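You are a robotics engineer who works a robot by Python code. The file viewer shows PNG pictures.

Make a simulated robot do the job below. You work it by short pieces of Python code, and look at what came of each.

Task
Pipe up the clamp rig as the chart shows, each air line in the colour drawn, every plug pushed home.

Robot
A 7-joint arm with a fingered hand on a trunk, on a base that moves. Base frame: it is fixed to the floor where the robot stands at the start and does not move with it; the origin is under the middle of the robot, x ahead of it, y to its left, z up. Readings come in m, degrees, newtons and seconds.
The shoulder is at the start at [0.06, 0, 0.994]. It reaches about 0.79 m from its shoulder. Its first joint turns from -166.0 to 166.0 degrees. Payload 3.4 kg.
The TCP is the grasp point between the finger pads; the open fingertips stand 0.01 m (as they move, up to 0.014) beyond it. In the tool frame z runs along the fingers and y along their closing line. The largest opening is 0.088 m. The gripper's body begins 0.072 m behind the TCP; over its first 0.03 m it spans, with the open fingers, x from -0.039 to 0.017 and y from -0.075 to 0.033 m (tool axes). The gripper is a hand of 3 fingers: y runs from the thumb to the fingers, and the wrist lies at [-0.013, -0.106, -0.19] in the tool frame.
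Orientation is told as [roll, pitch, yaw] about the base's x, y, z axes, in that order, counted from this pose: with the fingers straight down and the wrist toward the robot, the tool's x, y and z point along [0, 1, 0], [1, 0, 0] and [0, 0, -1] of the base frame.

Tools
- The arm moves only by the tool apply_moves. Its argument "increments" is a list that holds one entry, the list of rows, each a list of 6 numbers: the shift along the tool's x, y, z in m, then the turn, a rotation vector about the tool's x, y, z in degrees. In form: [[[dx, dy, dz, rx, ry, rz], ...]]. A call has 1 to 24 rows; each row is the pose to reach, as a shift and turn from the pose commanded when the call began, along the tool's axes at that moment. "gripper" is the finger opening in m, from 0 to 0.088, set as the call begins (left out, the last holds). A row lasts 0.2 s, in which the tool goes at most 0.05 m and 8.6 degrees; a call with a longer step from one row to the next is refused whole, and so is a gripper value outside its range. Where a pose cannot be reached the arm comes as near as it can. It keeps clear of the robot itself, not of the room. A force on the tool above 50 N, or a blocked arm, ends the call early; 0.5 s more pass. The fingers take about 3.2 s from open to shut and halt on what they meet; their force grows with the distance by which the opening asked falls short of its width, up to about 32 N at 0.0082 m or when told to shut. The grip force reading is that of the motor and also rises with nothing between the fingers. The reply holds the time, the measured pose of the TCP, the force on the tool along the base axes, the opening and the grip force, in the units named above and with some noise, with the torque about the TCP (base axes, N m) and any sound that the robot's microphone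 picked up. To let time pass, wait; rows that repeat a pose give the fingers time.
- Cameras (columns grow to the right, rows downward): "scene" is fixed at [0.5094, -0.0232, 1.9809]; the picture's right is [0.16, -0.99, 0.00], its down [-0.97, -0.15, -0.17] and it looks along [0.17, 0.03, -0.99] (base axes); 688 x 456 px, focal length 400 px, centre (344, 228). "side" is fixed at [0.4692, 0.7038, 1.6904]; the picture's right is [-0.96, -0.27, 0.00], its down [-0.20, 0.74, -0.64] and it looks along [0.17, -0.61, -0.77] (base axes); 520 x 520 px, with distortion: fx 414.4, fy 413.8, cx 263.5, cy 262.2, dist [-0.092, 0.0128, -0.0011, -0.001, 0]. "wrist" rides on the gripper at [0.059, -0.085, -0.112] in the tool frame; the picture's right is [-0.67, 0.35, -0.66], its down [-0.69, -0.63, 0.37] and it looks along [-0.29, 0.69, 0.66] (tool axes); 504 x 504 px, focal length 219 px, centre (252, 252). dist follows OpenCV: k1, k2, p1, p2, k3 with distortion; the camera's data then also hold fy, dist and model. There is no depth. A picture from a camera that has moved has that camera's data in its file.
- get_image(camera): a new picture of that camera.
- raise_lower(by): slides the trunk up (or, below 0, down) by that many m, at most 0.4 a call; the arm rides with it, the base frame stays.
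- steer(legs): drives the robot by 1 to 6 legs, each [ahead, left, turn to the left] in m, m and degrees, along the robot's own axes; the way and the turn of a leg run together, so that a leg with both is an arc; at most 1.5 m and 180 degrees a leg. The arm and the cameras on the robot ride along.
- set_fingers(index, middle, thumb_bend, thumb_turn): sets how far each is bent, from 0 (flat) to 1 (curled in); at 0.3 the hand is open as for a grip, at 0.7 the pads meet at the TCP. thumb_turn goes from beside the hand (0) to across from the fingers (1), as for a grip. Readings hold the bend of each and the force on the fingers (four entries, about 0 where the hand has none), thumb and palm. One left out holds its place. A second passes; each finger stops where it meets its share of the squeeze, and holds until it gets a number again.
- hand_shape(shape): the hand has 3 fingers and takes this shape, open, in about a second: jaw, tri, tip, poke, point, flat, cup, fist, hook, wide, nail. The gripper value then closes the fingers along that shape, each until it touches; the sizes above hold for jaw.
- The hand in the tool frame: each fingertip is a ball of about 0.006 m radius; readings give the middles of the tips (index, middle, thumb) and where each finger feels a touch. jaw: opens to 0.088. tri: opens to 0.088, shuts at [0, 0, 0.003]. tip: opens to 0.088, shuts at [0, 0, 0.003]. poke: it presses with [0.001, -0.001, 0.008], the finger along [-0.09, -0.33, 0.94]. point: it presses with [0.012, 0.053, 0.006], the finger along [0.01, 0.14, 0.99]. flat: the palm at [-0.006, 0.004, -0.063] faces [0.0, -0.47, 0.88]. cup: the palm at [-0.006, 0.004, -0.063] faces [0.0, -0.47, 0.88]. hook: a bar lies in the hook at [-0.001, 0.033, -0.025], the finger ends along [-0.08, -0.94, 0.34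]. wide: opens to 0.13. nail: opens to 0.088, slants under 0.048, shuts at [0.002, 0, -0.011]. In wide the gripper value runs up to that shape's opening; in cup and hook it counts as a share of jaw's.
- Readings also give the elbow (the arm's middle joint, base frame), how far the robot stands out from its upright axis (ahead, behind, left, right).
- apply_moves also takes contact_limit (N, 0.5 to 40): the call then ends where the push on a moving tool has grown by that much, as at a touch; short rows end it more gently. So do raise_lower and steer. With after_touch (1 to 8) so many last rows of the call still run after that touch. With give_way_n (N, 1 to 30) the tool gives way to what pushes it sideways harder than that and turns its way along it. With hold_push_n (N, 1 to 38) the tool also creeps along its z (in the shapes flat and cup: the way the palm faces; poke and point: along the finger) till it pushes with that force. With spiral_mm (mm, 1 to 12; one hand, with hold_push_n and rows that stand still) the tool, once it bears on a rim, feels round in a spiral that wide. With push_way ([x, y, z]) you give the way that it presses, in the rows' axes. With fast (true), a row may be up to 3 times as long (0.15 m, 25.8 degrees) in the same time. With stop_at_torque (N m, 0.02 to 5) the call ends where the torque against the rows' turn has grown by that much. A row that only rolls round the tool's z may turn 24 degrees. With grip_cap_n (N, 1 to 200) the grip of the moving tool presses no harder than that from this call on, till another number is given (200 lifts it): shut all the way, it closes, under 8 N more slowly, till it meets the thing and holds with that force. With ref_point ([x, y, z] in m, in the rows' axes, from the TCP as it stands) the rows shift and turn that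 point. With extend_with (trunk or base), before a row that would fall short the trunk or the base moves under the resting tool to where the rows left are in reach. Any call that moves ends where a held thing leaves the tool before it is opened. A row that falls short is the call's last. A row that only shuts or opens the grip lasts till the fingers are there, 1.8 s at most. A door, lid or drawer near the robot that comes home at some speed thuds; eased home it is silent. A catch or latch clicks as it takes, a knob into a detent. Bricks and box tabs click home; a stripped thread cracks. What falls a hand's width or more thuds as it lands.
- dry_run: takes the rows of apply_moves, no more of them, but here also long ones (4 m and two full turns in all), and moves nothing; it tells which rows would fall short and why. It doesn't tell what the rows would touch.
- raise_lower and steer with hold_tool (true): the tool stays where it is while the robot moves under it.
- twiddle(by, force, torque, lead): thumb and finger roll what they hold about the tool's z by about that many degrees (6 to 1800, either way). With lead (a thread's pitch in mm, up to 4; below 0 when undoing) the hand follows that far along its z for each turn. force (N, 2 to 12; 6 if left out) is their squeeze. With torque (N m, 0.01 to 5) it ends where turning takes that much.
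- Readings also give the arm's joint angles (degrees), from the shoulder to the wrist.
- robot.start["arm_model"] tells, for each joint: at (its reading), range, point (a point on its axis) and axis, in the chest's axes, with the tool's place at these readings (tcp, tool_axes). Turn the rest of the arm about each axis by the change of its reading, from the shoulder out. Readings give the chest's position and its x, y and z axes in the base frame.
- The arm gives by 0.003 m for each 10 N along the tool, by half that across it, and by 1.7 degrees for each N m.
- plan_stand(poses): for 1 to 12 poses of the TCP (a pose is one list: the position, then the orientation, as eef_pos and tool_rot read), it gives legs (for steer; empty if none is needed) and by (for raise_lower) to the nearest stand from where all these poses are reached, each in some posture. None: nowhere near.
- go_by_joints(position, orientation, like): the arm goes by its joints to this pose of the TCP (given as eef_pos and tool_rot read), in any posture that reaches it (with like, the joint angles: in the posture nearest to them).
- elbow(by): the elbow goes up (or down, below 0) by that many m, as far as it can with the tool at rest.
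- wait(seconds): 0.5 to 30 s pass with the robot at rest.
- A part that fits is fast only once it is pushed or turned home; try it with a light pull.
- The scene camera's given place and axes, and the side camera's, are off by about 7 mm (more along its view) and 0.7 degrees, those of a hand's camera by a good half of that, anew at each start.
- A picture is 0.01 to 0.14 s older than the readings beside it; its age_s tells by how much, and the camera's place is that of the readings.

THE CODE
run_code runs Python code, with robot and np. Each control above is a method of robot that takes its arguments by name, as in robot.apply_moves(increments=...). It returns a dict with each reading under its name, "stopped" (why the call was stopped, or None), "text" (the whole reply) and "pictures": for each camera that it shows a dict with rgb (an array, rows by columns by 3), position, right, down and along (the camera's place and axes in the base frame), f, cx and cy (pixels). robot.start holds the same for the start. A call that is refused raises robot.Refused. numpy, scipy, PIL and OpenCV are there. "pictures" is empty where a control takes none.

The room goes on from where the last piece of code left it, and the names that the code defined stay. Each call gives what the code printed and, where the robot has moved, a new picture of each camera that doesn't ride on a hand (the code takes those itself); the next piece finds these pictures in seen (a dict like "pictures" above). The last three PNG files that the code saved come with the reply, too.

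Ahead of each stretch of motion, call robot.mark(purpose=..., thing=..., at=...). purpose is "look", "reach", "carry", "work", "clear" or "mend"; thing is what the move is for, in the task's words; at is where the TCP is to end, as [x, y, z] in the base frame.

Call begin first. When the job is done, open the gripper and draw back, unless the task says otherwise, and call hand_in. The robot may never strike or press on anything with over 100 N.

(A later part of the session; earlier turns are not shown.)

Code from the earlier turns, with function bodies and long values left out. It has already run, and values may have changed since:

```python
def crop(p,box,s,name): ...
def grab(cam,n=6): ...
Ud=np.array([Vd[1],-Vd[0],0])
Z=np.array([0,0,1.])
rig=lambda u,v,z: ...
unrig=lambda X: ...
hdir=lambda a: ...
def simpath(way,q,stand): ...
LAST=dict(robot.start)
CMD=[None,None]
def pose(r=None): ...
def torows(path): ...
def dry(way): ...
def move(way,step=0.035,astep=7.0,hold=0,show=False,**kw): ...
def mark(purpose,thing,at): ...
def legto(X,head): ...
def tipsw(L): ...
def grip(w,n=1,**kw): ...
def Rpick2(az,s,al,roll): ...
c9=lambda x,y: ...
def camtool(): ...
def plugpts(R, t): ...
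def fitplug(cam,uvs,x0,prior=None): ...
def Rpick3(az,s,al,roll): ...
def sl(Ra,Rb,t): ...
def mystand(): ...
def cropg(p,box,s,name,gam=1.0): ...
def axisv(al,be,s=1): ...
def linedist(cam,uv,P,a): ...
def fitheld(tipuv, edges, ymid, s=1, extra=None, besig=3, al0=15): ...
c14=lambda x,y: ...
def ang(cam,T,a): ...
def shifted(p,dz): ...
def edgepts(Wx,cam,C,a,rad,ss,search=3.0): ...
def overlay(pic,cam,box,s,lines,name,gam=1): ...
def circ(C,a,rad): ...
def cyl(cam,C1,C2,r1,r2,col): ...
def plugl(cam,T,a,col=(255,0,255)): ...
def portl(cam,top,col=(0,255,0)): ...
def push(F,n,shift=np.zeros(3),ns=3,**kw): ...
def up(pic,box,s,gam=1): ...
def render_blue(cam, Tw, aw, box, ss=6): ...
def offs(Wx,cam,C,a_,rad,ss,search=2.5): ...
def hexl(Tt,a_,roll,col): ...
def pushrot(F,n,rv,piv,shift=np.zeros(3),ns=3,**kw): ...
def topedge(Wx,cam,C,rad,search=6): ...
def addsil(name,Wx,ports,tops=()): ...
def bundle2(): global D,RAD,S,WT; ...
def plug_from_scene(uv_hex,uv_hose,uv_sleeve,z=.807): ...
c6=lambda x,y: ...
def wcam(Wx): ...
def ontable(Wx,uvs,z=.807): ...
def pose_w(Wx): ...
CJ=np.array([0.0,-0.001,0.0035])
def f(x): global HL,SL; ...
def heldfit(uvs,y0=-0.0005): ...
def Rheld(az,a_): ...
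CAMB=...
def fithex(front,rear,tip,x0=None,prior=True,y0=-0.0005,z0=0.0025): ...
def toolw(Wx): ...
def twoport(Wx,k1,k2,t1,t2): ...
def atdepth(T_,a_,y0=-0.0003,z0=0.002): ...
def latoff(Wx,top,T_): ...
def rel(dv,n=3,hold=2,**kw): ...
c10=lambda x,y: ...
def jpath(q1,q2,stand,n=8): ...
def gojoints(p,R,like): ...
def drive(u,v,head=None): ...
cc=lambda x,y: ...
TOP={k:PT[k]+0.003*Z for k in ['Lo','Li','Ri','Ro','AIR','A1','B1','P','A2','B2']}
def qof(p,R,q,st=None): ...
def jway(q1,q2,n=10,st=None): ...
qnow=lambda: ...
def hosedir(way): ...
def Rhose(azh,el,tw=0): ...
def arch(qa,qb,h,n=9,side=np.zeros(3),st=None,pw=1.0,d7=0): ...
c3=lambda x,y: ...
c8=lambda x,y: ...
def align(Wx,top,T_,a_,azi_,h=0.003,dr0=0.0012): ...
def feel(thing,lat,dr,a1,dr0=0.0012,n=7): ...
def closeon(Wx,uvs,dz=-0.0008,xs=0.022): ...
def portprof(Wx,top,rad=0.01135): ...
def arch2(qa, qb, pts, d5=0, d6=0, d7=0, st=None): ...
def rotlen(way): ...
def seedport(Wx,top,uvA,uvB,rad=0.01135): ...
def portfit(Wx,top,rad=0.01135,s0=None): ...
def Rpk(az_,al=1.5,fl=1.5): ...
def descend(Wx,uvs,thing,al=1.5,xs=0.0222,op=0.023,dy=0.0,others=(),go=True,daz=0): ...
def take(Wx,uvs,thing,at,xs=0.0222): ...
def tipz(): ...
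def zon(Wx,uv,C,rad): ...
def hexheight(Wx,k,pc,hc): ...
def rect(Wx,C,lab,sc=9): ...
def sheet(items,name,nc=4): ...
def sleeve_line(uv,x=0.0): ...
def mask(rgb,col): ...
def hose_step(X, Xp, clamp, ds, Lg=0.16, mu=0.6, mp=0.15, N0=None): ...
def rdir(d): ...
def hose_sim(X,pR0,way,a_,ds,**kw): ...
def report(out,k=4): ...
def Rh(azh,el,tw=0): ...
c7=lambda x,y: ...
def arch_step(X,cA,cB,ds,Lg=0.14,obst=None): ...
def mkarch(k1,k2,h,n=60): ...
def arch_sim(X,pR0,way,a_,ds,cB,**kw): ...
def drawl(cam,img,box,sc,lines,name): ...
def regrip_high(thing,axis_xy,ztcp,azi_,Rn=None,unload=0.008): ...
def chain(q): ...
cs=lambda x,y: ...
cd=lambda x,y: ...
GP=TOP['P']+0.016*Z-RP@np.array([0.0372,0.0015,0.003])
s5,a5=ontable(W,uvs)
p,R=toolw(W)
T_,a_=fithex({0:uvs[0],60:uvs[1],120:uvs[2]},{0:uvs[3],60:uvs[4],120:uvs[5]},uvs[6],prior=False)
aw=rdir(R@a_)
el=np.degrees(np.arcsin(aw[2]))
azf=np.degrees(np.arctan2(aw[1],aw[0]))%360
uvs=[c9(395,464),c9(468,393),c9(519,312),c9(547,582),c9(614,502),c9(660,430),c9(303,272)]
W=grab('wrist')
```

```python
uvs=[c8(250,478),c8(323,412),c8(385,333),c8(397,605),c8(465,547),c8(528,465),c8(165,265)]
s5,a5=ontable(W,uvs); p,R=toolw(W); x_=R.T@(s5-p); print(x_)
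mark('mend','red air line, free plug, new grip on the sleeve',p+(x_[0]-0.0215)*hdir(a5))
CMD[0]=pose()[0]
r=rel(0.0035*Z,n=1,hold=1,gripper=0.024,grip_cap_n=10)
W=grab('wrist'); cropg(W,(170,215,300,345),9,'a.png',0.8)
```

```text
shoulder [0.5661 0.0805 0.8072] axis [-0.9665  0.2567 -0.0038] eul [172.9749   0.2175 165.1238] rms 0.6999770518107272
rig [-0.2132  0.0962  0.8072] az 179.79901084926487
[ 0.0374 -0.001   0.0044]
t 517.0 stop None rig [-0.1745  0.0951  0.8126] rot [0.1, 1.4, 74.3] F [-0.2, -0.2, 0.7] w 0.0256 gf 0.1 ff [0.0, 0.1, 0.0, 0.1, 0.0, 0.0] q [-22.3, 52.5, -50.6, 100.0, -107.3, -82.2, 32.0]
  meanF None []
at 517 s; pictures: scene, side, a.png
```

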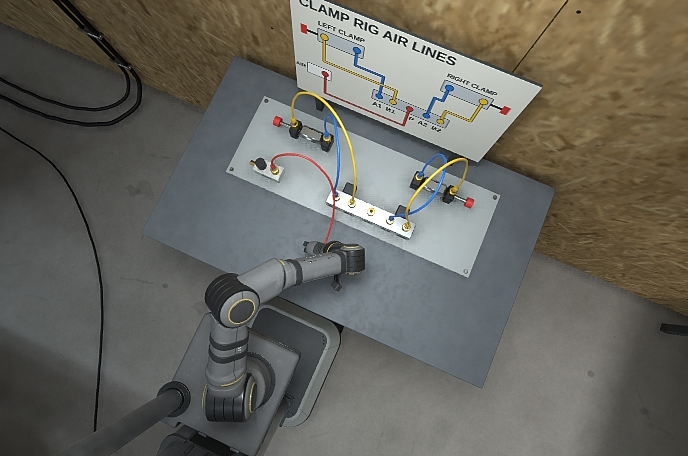

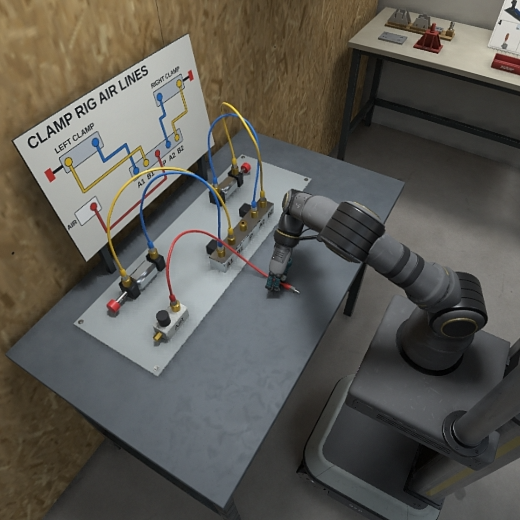

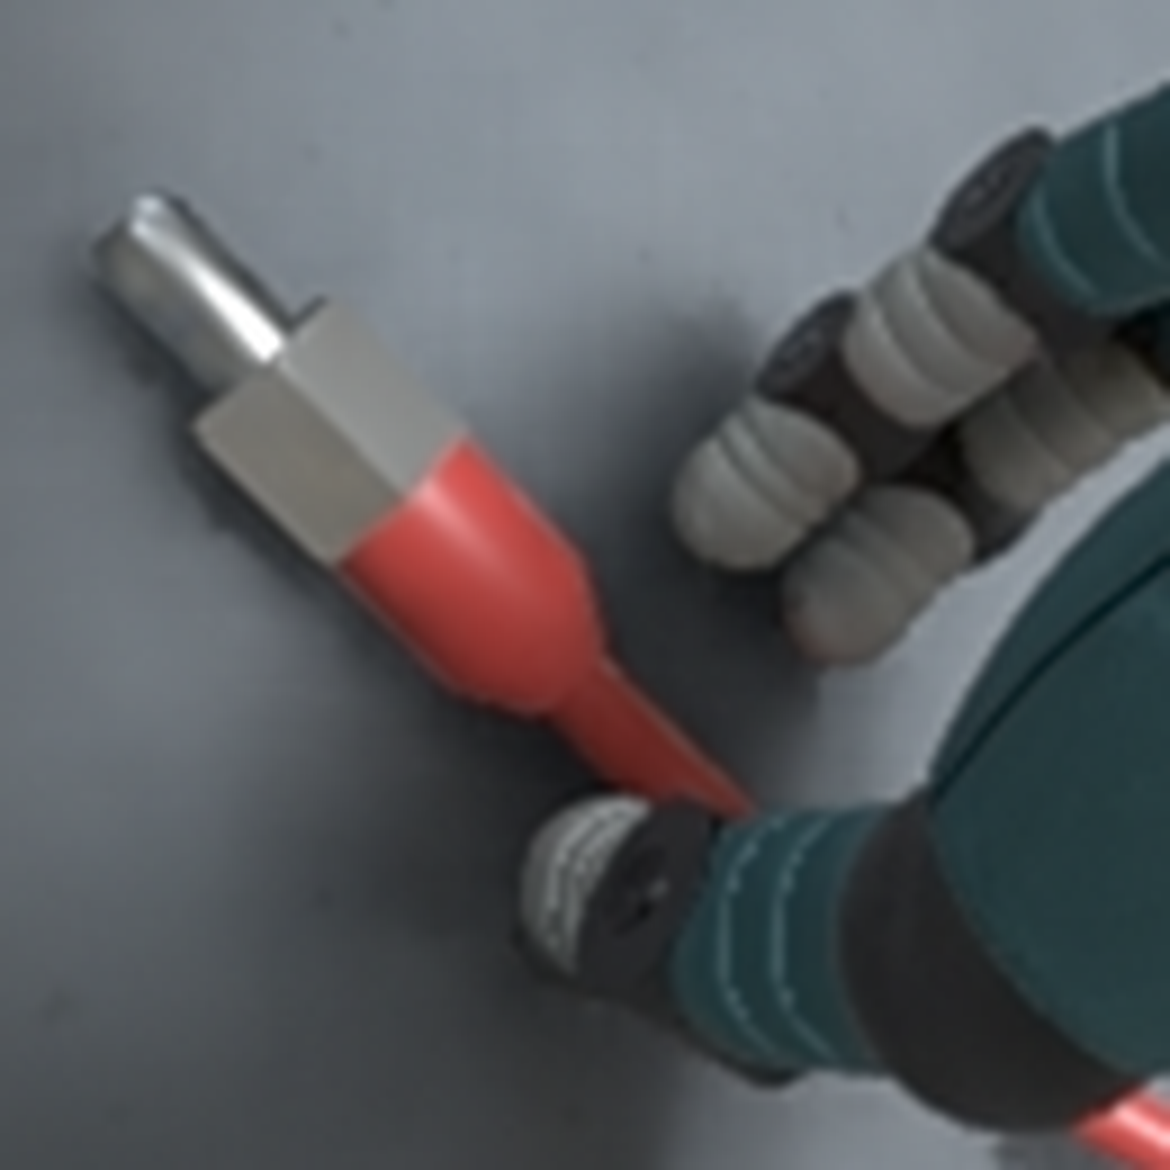

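```python
uvs=[c8(193,428),c8(273,362),c8(335,298),c8(335,568),c8(408,497),c8(468,436),c8(118,218)]
s5,a5=ontable(W,uvs); p,R=toolw(W); x_=R.T@(s5-p); print(x_)
T_,a_=fithex({0:uvs[0],60:uvs[1],120:uvs[2]},{0:uvs[3],60:uvs[4],120:uvs[5]},uvs[6],prior=False)
aw=rdir(R@a_); el=np.degrees(np.arcsin(aw[2])); azf=np.degrees(np.arctan2(aw[1],aw[0]))%360; print('el',el,'az',azf)
az=(azf+a5%360)/2
Rg=Rpk(az,0.8); G=s5-0.021*hdir(az)-Rg@CJ-0.0006*Rg[:,1]; G[2]=0.8128
CMD[0]=pose_w(W)
r=move([((p+G)/2+0.001*Z,sl(R,Rg,0.5)),(G,Rg)],step=0.007,astep=2)
r=push(3,3)
W=grab('wrist'); cropg(W,(170,230,300,360),9,'a.png',0.8)
```

```text
shoulder [0.5617 0.0814 0.807 ] axis [-0.9441  0.3298 -0.0012] eul [-178.1876    0.0706  160.7446] rms 0.733723948128888
rig [-0.2178  0.0959  0.807 ] az 175.41984835032918
[ 0.042  -0.0009  0.006 ]
tip [0.056  0.0001 0.0062] at x=0 [ 0.     -0.0038  0.0055] al 0.7 be 4.0 rms 0.97
el -0.6852053834482014 az 175.05583353366728
t 518.6 stop None rig [-0.196   0.0941  0.8131] rot [0.7, 1.2, 71.0] F [0.7, -0.2, -0.7] w 0.0257 gf 0.0 ff [0.1, 0.0, 0.1, 0.0, 0.0, 0.0] q [-23.8, 49.6, -51.9, 106.5, -107.0, -80.3, 31.2]
   off cmd [ 0.0006 -0.0008  0.0003] [ 0.2504 -0.1932  0.4397]
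t 519.6 stop None rig [-0.1954  0.0934  0.8101] rot [0.7, 1.2, 71.1] F [-0.6, 0.2, 0.4] w 0.0257 gf 0.1 ff [0.0, 0.1, 0.0, 0.0, 0.0, 0.0] q [-23.6, 50.0, -51.6, 106.3, -106.8, -80.2, 31.0]
  meanF [0.05, 0.1, 0.11] touch None | []
at 520 s; pictures: scene, side, a.png
```

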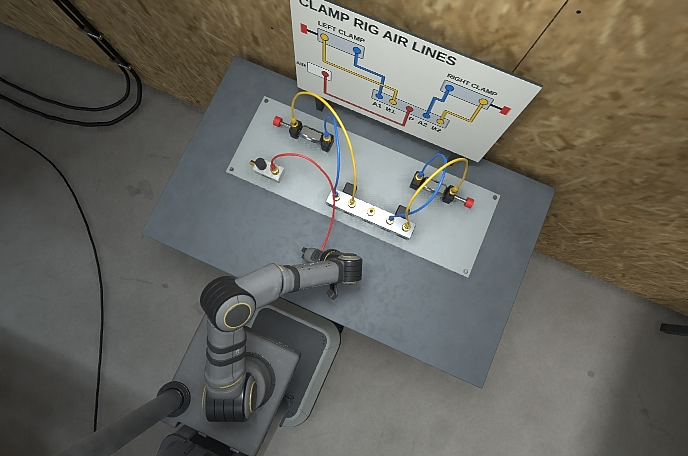

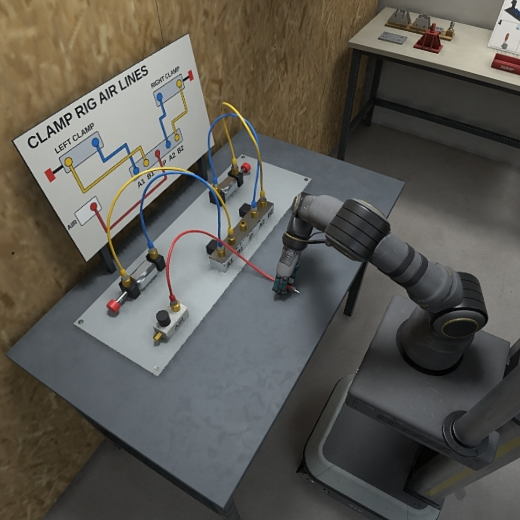

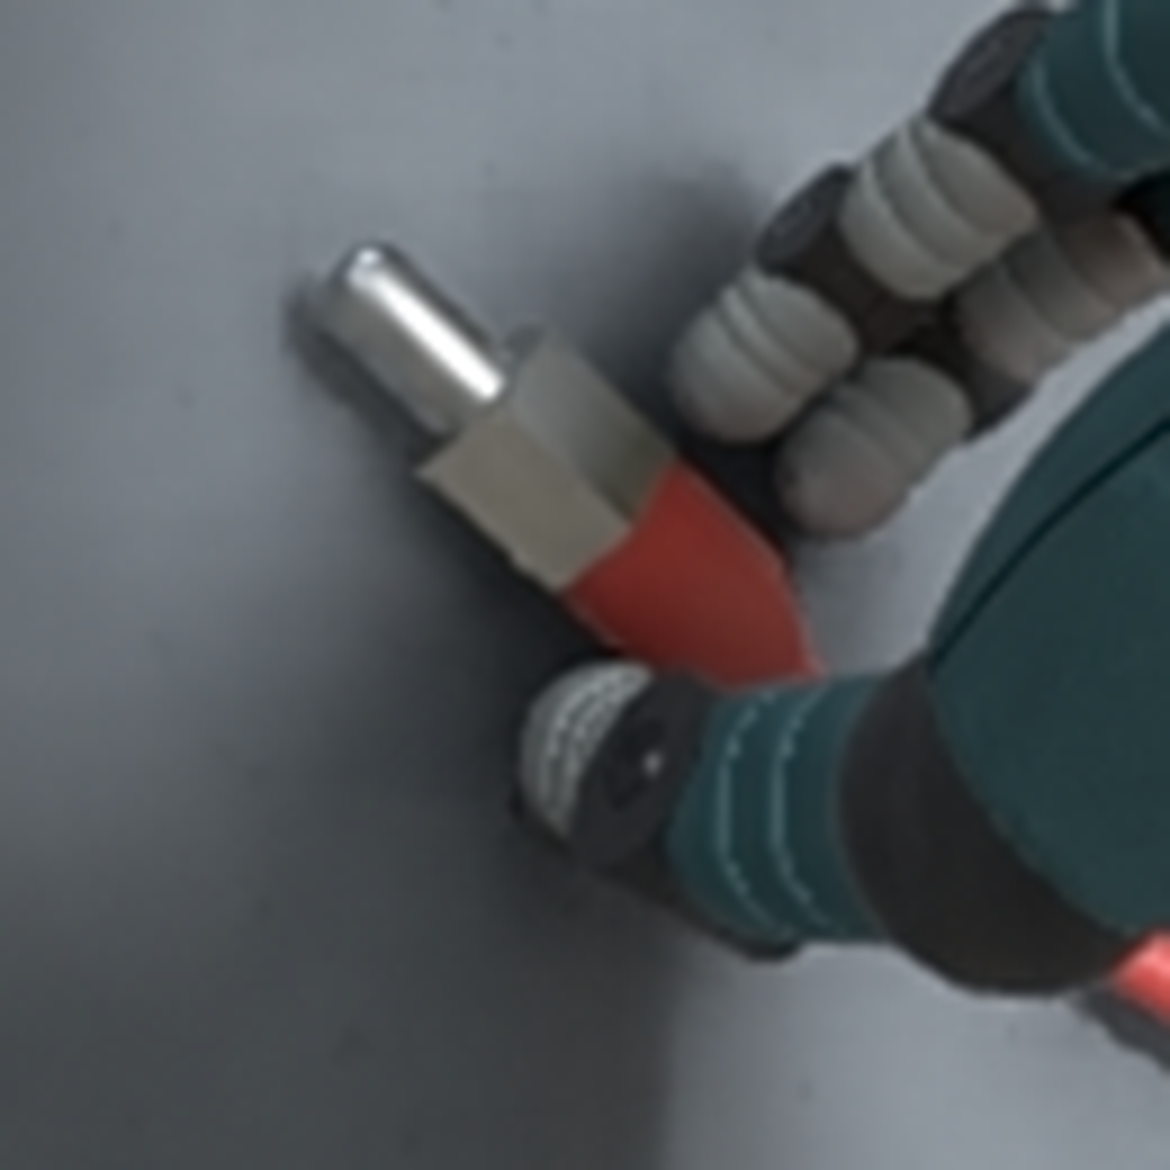

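```python
uvs=[c9(416,471),c9(497,405),c9(548,328),c9(555,597),c9(630,527),c9(675,460),c9(338,265)]
s5,a5=ontable(W,uvs); p,R=toolw(W); x_=R.T@(s5-p); print(x_)
r=push(4.5,3)
r=rel(0*Z,n=1,hold=2,gripper=0.0,grip_cap_n=10); print(LAST['fingertips'],LAST.get('touch'))
if LAST['grip_width']>=0.0078:
    mark('carry','red air line, free plug to P',GP); p_,R_=CMD; move([(p_+0.02*Z,R_)],step=0.007); print(LAST['fingertips'],LAST.get('touch'))
W=grab('wrist'); cropg(W,(170,215,300,345),9,'a.png',0.8)
```

```text
shoulder [0.561  0.0812 0.8071] axis [-0.9341  0.3569 -0.0035] eul [-178.1719    0.2021  159.0886] rms 0.6663126401148776
rig [-0.2183  0.0955  0.8071] az 173.76378670268042
[ 0.0218 -0.0004  0.0039]
t 520.6 stop None rig [-0.1953  0.0946  0.8107] rot [0.7, 1.2, 70.9] F [1.9, 0.3, 6.5] w 0.0251 gf 0.0 ff [5.8, 1.0, 0.0, 0.1, 0.0, 0.0] q [-23.4, 50.1, -51.4, 106.2, -106.5, -80.2, 31.0]
  meanF [0.36, -0.08, 3.96] touch [[0.0079, 0.0182, 0.0096], [-0.0088, 0.0158, 0.01], None] | []
t 522.2 stop None rig [-0.1959  0.0939  0.8105] rot [0.7, 1.2, 71.0] F [-0.2, 2.6, 6.1] w 0.0072 gf 10.2 ff [12.5, 2.3, 0.0, 0.0, 9.4, 0.0] q [-23.5, 50.0, -51.4, 106.3, -106.6, -80.3, 31.1]
  meanF [0.91, 1.67, 7.07] []
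[[0.0051, 0.0087, 0.0042], [-0.0092, 0.0068, 0.003], [-0.0001, -0.0129, 0.0026]] [[0.0054, 0.0073, 0.006], [-0.0083, 0.0026, 0.0019], [-0.0005, -0.0082, 0.0031]]
at 522 s; pictures: scene, side, a.png
```

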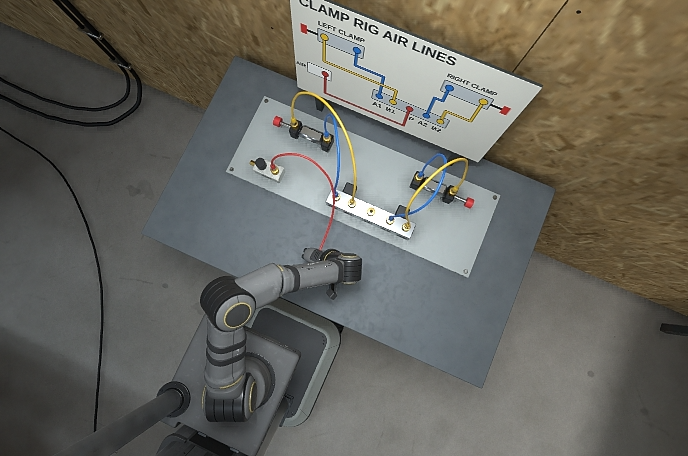

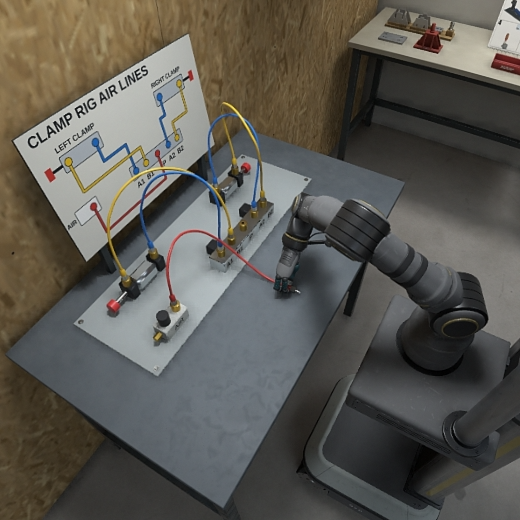

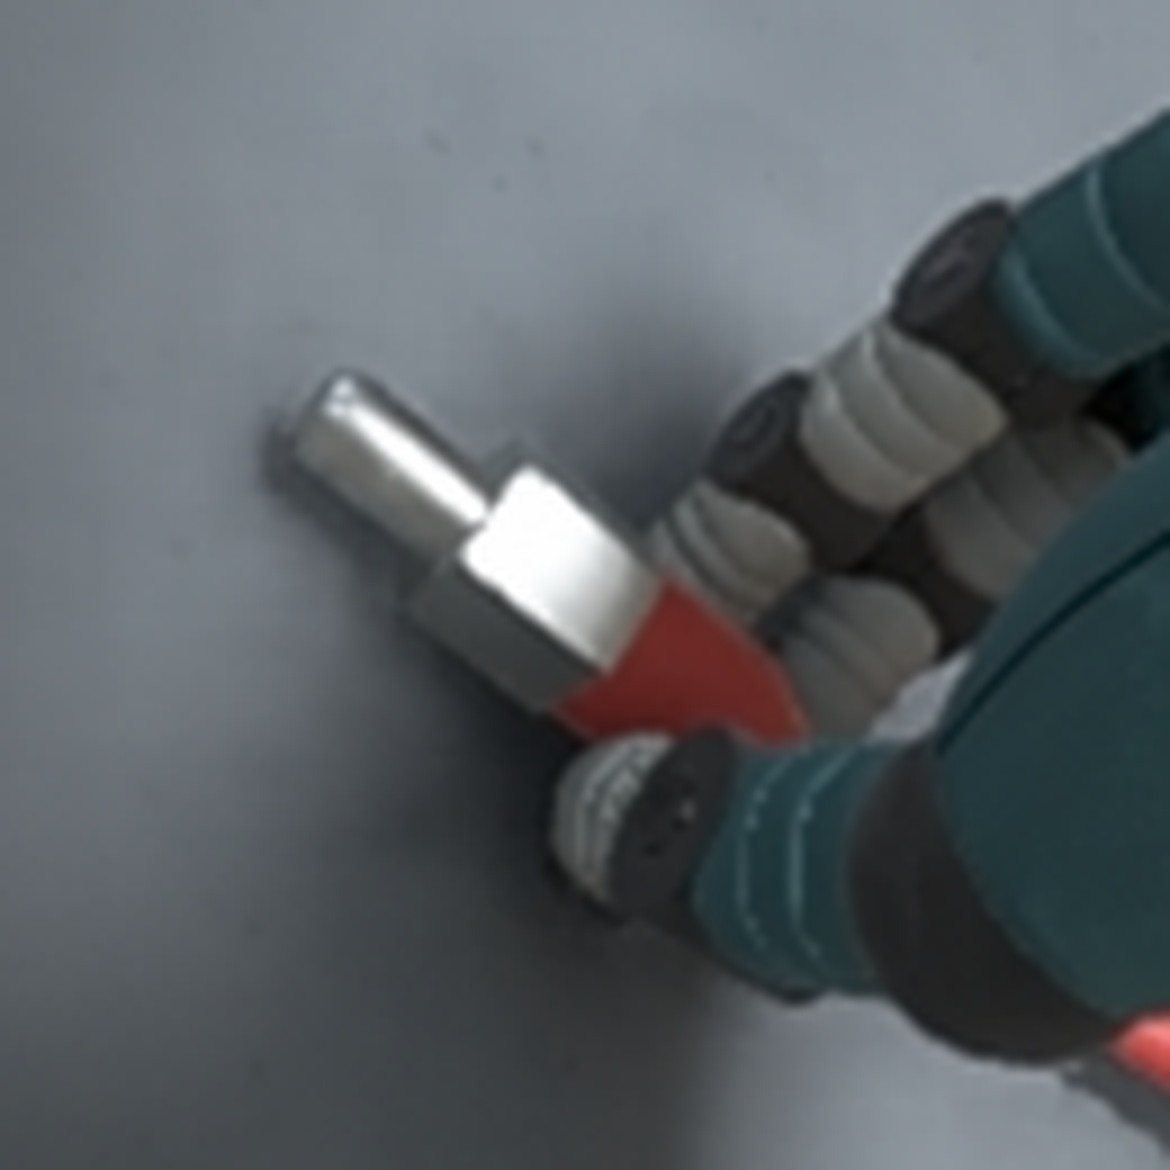

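```python
mark('carry','red air line, free plug to P',GP); p_,R_=CMD; r=move([(p_+0.022*Z,R_)],step=0.007); print(LAST['fingertips'],LAST.get('touch'))
W=grab('wrist'); cropg(W,(170,215,300,345),9,'a.png',0.8)
p,R=pose(); azi=-4; k='P'
RP=Rheld(azi,axisv(4,-2)); GP=TOP[k]+0.016*Z-RP@np.array([0.0372,-0.0005,0.0035])
wP=[(rig(-0.15,0.06,0.935),sl(R,RP,0.5)),(GP+0.025*Z-0.05*Ud,sl(R,RP,0.95)),(GP,RP)]
o=simpath([pose()]+wP,qnow(),mystand()); print(o[0],o[1],o[2]); print(o[3][::2].round(0)); print(dry(wP)['text'][:60])
for pp,RR in wP+[(GP-0.04*Z,RP)]: 
    c=unrig(pp+CAMB@RR.T); print(unrig(pp),c.min(0),c.max(0))
```

```text
t 523.8 stop None rig [-0.1957  0.0932  0.8313] rot [0.6, 1.3, 71.0] F [-0.5, -0.4, -0.3] w 0.007 gf 10.1 ff [6.7, 2.2, 0.0, 0.1, 9.5, 0.0] q [-24.8, 47.2, -53.3, 106.6, -108.9, -81.3, 32.9]
   off cmd [ 0.     -0.0007 -0.0012] [ 0.123  -0.2546  0.4423]
[[0.0057, 0.0078, 0.0047], [-0.0092, 0.0068, 0.003], [-0.0001, -0.0129, 0.0026]] [[0.0044, 0.0048, 0.0028], [-0.0081, 0.0029, 0.0024], [0.0002, -0.0093, 0.0028]]
[ -0.1734  55.4896 -37.0776  98.5777 -47.4272 -91.5023 -43.4253] 21.49309080216966 7.715249850587113e-05
[[ -27.   42.  -56.  111. -108.  -79.   29.]
 [ -31.   32.  -60.  117. -107.  -74.   22.]
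 [ -32.   25.  -63.  121. -103.  -70.   13.]
 [ -31.   22.  -63.  124.  -97.  -68.    1.]
 [ -25.   24.  -60.  126.  -86.  -71.  -13.]
 [ -17.   29.  -55.  124.  -75.  -79.  -26.]
 [ -10.   38.  -49.  119.  -64.  -87.  -36.]
 [  -3.   47.  -42.  109.  -54.  -93.  -42.]]
every row is in reach
fingertips at the last pose, as now be
[-0.15   0.06   0.935] [-0.3049 -0.0445  0.9651] [-0.2693 -0.0052  0.9974]
[-0.0573  0.0016  0.9483] [-0.2141 -0.1026  0.8825] [-0.1741 -0.0631  0.9181]
[-0.0073  0.0016  0.9233] [-0.16   -0.1028  0.847 ] [-0.1203 -0.0633  0.8838]
[-0.0073  0.0016  0.8833] [-0.16   -0.1028  0.807 ] [-0.1203 -0.0633  0.8438]
at 524 s; pictures: scene, side, a.png
```

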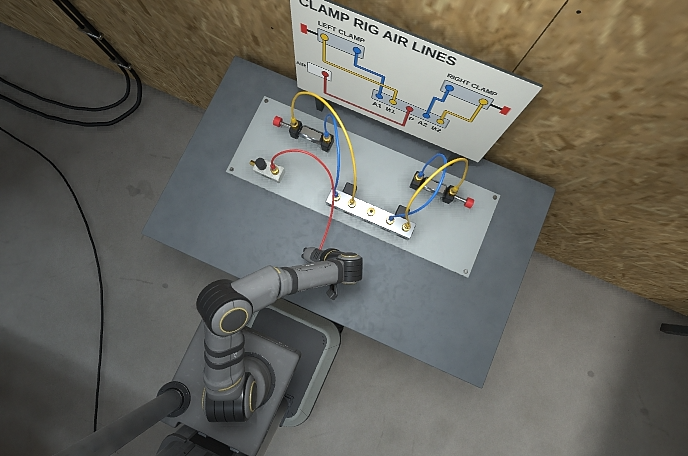

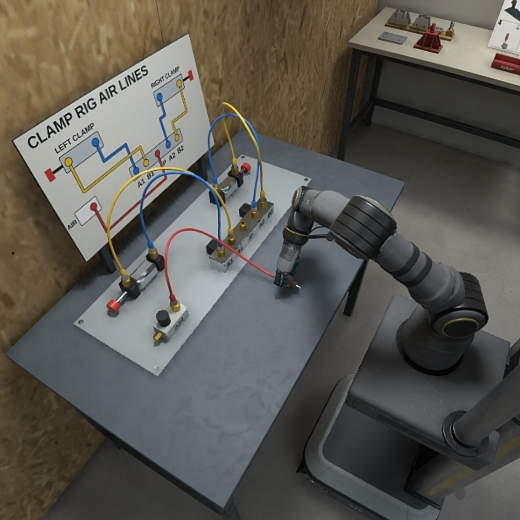

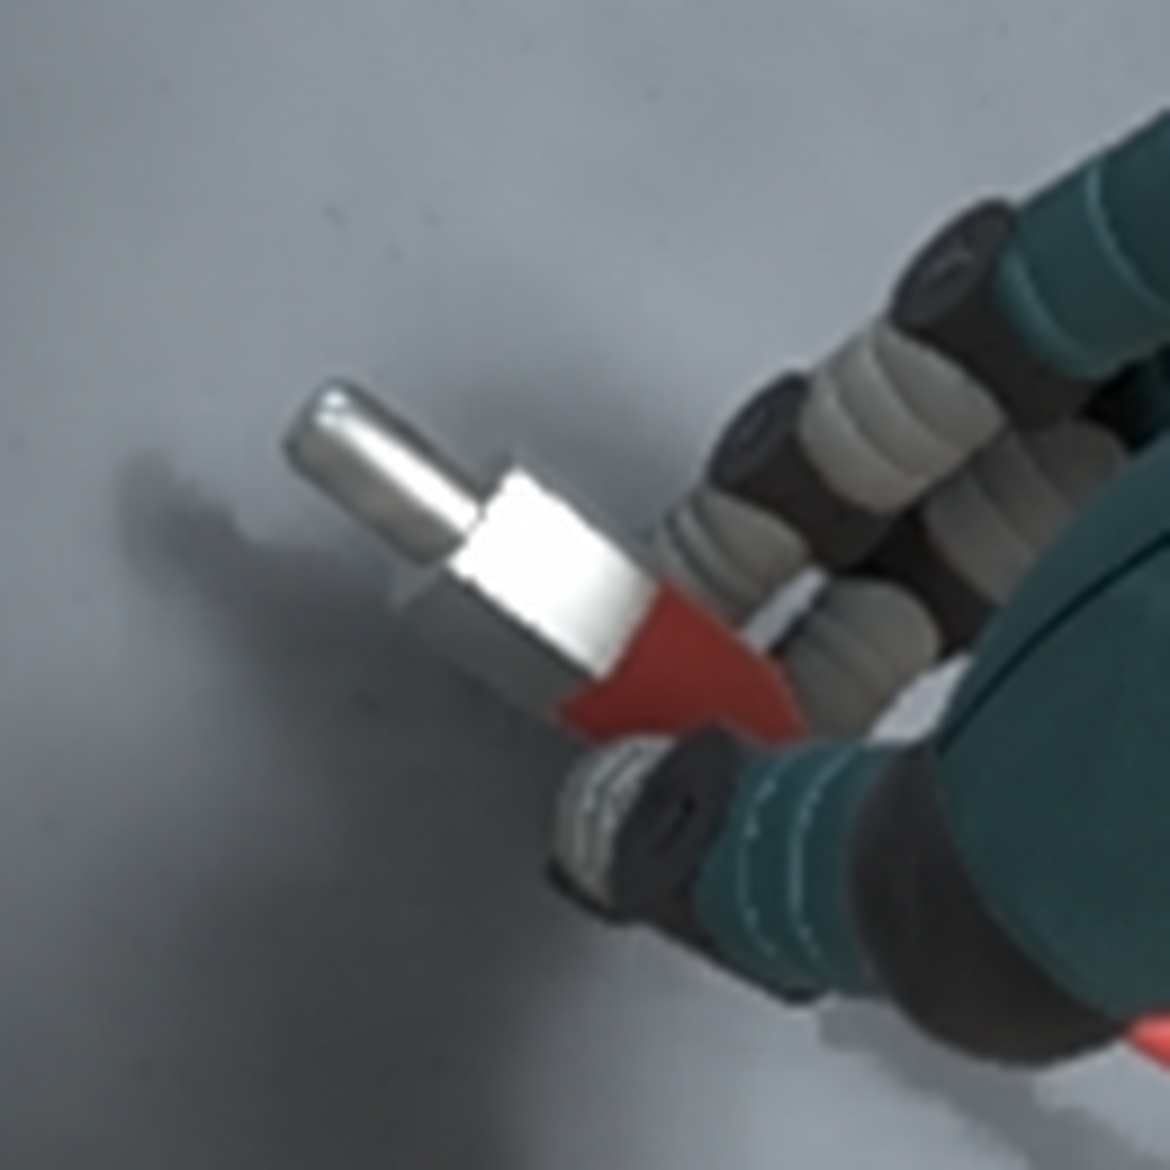

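```python
GP=TOP[k]+0.016*Z-RP@np.array([0.0372,-0.002,0.0035])
wP=[(rig(-0.16,0.06,0.94),sl(R,RP,0.5)),(GP+0.025*Z-0.05*Ud,sl(R,RP,0.95)),(GP,RP)]
r=move(wP,step=0.028,astep=5.5,grip_cap_n=15,hold=1)
print(r['fingertips'],r['touch'])
Sx=grab('scene'); crop(Sx,(220,80,500,290),4,'s.png')
W=grab('wrist'); cropg(W,(0,0,504,504),2,'c.png',0.8); cropg(W,(150,205,280,335),9,'a.png',0.8)
```

```text
t 528.2 stop None rig [-0.0073  0.0038  0.9193] rot [-85.8, -2.0, 71.4] F [0.1, -0.2, -0.6] w 0.0045 gf 14.8 ff [9.6, 3.7, 0.0, 0.0, 14.7, 0.0] q [1.1, 55.7, -35.7, 97.7, -48.3, -90.9, -43.8]
   off cmd [ 0.0001  0.0008 -0.0041] [0.0641 0.1893 0.222 ]
[[0.0053, 0.0089, 0.0033], [-0.0092, 0.0068, 0.003], [-0.0015, -0.0119, 0.0022]] [[0.0053, 0.0045, 0.0029], [-0.0076, 0.003, 0.0028], [-0.0001, -0.0098, 0.0035]]
at 528 s; pictures: scene, side, s.png, c.png, a.png
```

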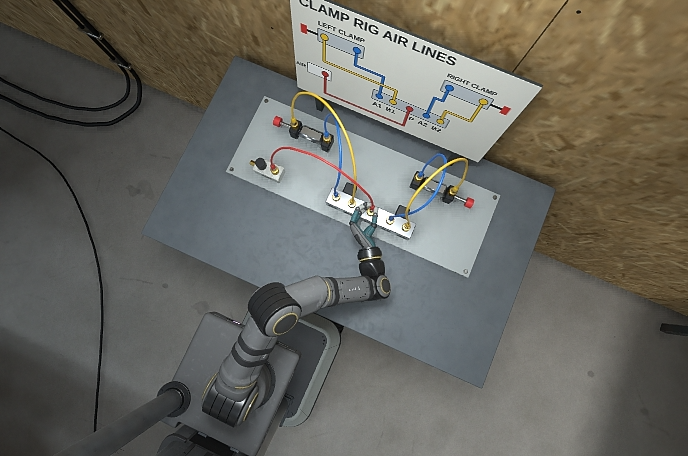

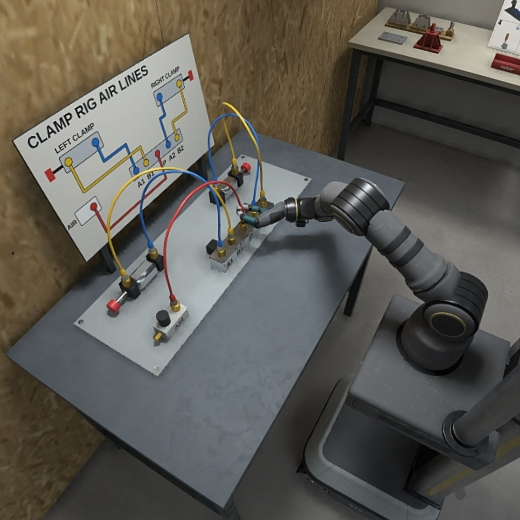

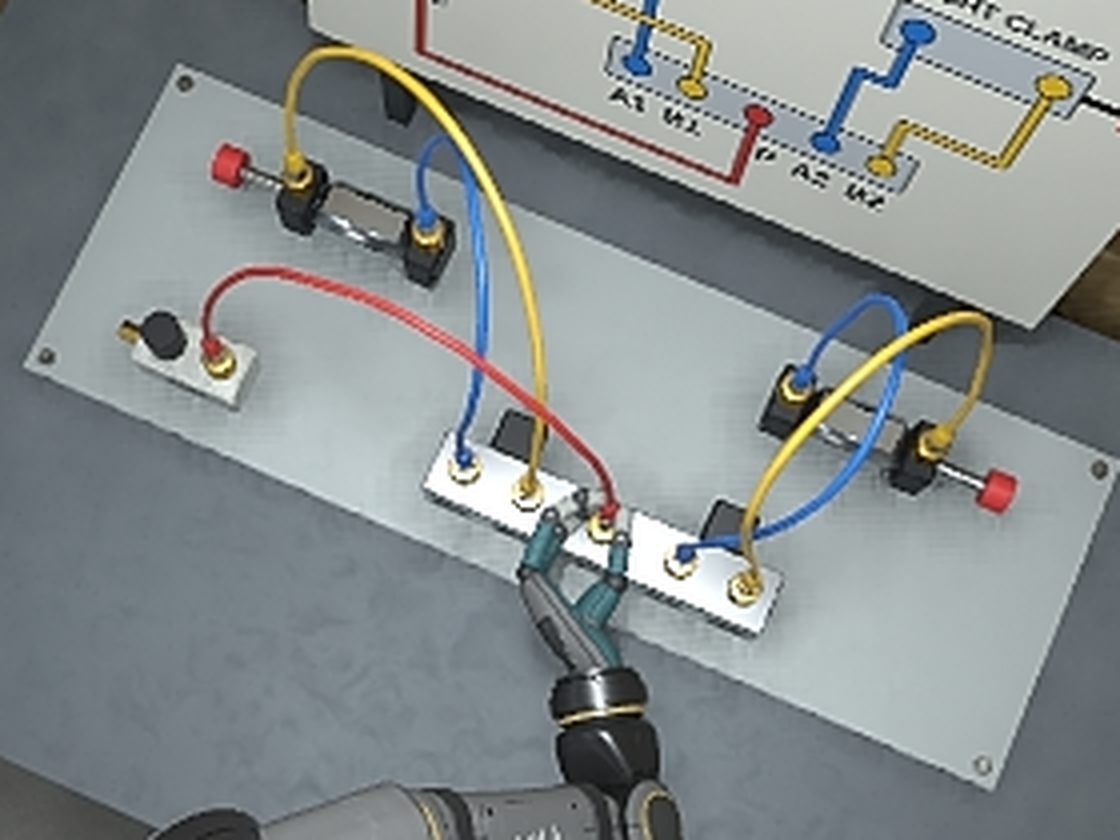

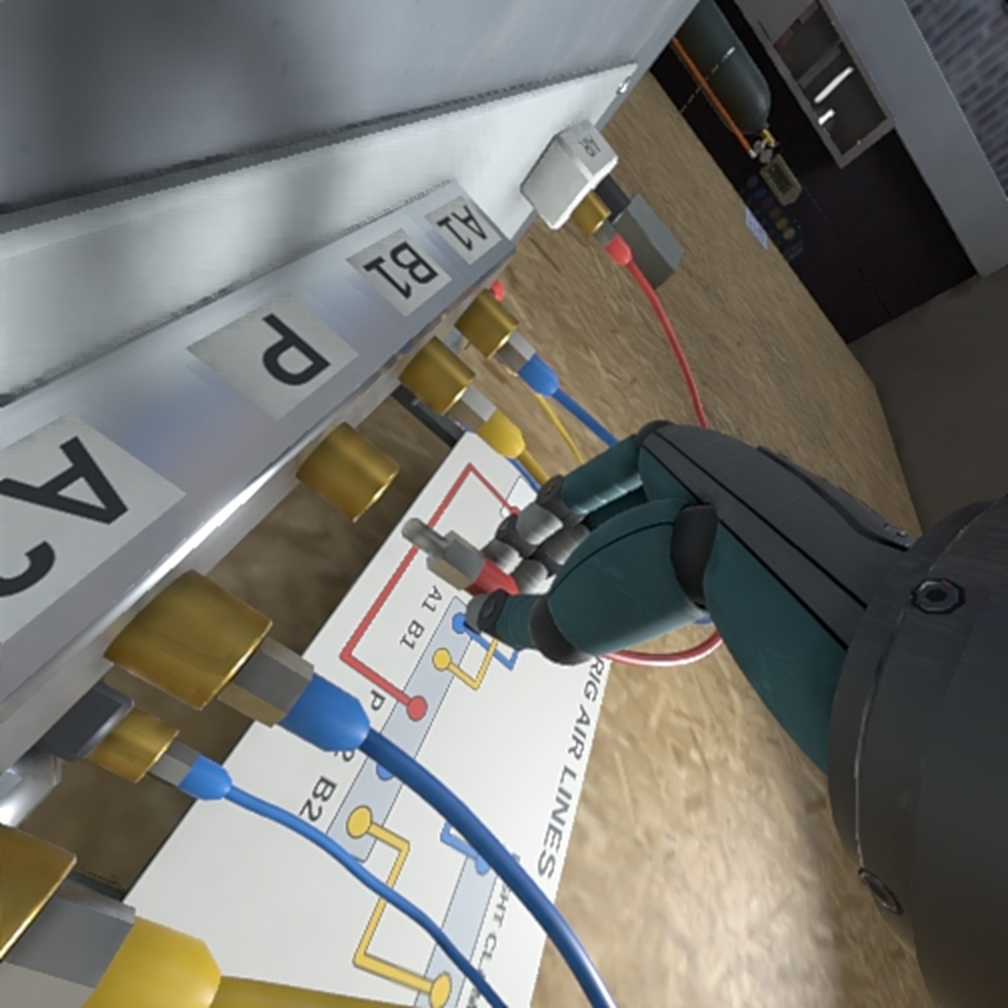

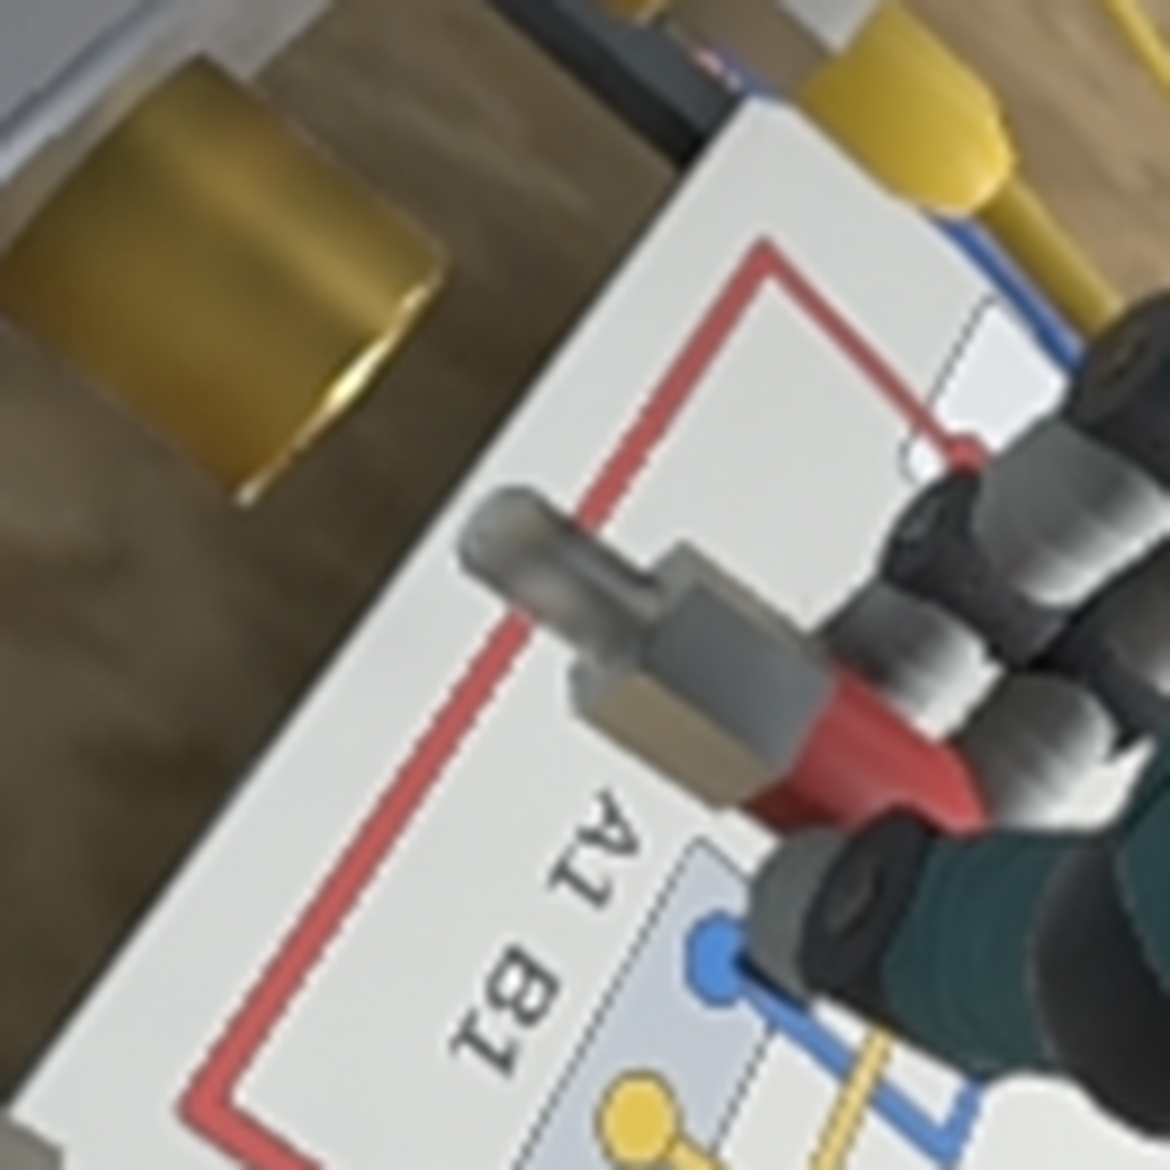

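```python
fr={-60:c7(572,672),0:c7(580,715),60:c7(637,668),120:c7(700,585),180:c7(685,542)}
re={0:c7(722,808),60:c7(785,770),120:c7(835,683)}
T,a=fithex(fr,re,c7(482,512),prior=False)
T=atdepth(T,a,-0.0024,0.003); print(T,a)
top=seedport(W,TOP[k],c7(447,262),c7(240,507)); off=top-TOP[k]; print(unrig(top),off)
lat,dr,a1=latoff(W,top,T); print(lat,dr,a1)
for k2 in ('B1','A2'):
    try: print(twoport(W,k,k2,top,TOP[k2]+off))
    except Exception as e: print(k2,e)
sheet([(W,TOP['A2']+off,'A2'),(W,TOP['Ri']+off,'Ri'),(W,TOP['B1']+off,'B1'),(W,TOP['A1']+off,'A1')],'b.png')
Rt=Rheld(azi,a); c=unrig(top+0.015*Z+CAMB@Rt.T); print(c.min(0),c.max(0))
```

```text
tip [ 0.036  -0.002   0.0065] at x=0 [0.     0.0024 0.0053] al 1.9 be -7.1 rms 1.27
[ 0.0368 -0.0047  0.0026] [ 0.9919 -0.1229  0.0322]
range by corners 0.14765567458599926 nominal 0.1462888877654426
[-0.0067  0.0029  0.87  ] [-0.0002  0.0006  0.    ]
tip [-0.0082  0.0005  0.8837] left of port by -1.97 mm range tip 0.1438 port(by width) 0.1479 [0.72 1.36]
-0.0019681408467741995 -0.004144351670483271 31.591218915747824
P by pair [-0.0057  0.0044] by width [-0.0057  0.0044  0.87  ] B1 [-0.0076  0.062   0.87  ] dia 0.022698032042917544 0.02307946032361092 [0.72 1.36 1.24 4.94]
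[ 0.7436 -0.0609  0.87  ]
P by pair [-0.0067  0.0038] by width [-0.0057  0.0044  0.87  ] A2 [-0.0057 -0.0565  0.87  ] dia 0.022528814621476153 0.022497656347346684 [0.72 1.36 5.19 1.94]
[ 0.7425 -0.0612  0.87  ]
[-0.1568 -0.0949  0.7953] [-0.1173 -0.0563  0.8334]
at 528 s; pictures: b.png
```

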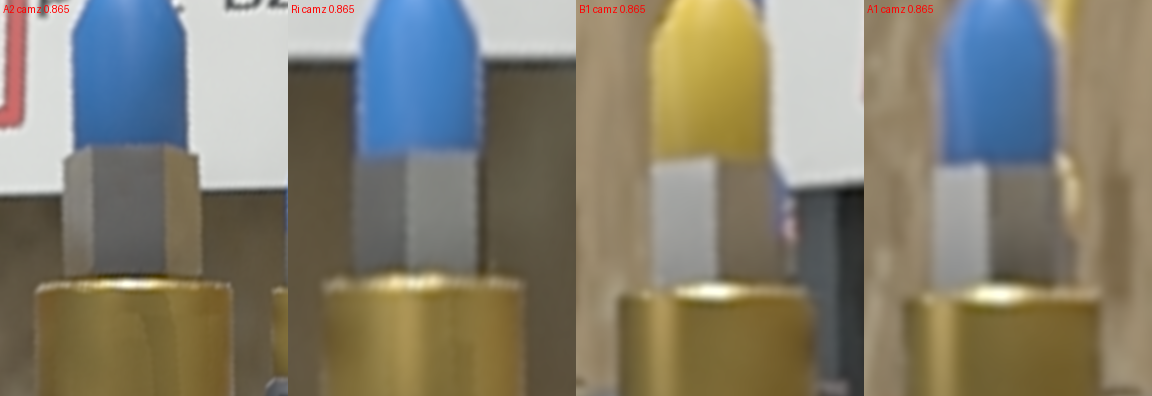

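```python
ac=axisv(3.3,-6.0)
Gi,Ri_=align(W,top,T,ac,azi,h=0.0035,dr0=0.0004)
r=move([(Gi,Ri_)],step=0.005,astep=2.5,hold=1)
print(r['fingertips'],r['touch'])
W=grab('wrist'); cropg(W,(170,215,300,345),9,'a.png',0.8)
lat,dr,a1=latoff(W,top,T); print(lat,dr,a1)
for k2 in ('B1','A2'): print(twoport(W,k,k2,top,TOP[k2]+off))
p,R=pose(); c=unrig(p+CAMB@R.T); print(c.min(0),c.max(0))
```

```text
t 529.3 stop None rig [-0.0035  0.0039  0.9101] rot [-86.4, -6.0, 71.0] F [-0.7, 0.1, -0.4] w 0.0045 gf 14.9 ff [9.6, 3.8, 0.0, 0.1, 14.5, 0.0] q [2.8, 57.9, -33.0, 96.5, -45.9, -92.5, -43.1]
   off cmd [ 0.0018 -0.0021 -0.0005] [0.0972 0.2821 0.0519]
[[0.0053, 0.0089, 0.0033], [-0.0092, 0.0068, 0.003], [-0.0015, -0.0119, 0.0022]] [[0.0057, 0.0047, 0.0023], [-0.0085, 0.0045, 0.0034], [0.0001, -0.009, 0.0025]]
tip [-0.0047  0.0035  0.8745] left of port by 0.18 mm range tip 0.1428 port(by width) 0.1383 [1.41 2.51]
0.00018033726056135985 0.0045267323553281336 29.759102348770757
P by pair [-0.0059  0.0026] by width [-0.0086  0.0011  0.87  ] B1 [-0.0079  0.0603  0.87  ] dia 0.023193940409448825 0.023094086525155065 [1.41 2.51 3.87 4.58]
[ 0.7429 -0.0625  0.87  ]
P by pair [-0.0046  0.0034] by width [-0.0086  0.0011  0.87  ] A2 [-0.0075 -0.0573  0.87  ] dia 0.023455199834277737 0.02321193355299244 [1.41 2.51 3.57 4.59]
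[ 0.7445 -0.0621  0.87  ]
[-0.1557 -0.0953  0.8261] [-0.116  -0.0565  0.8637]
at 529 s; pictures: scene, side, a.png
```

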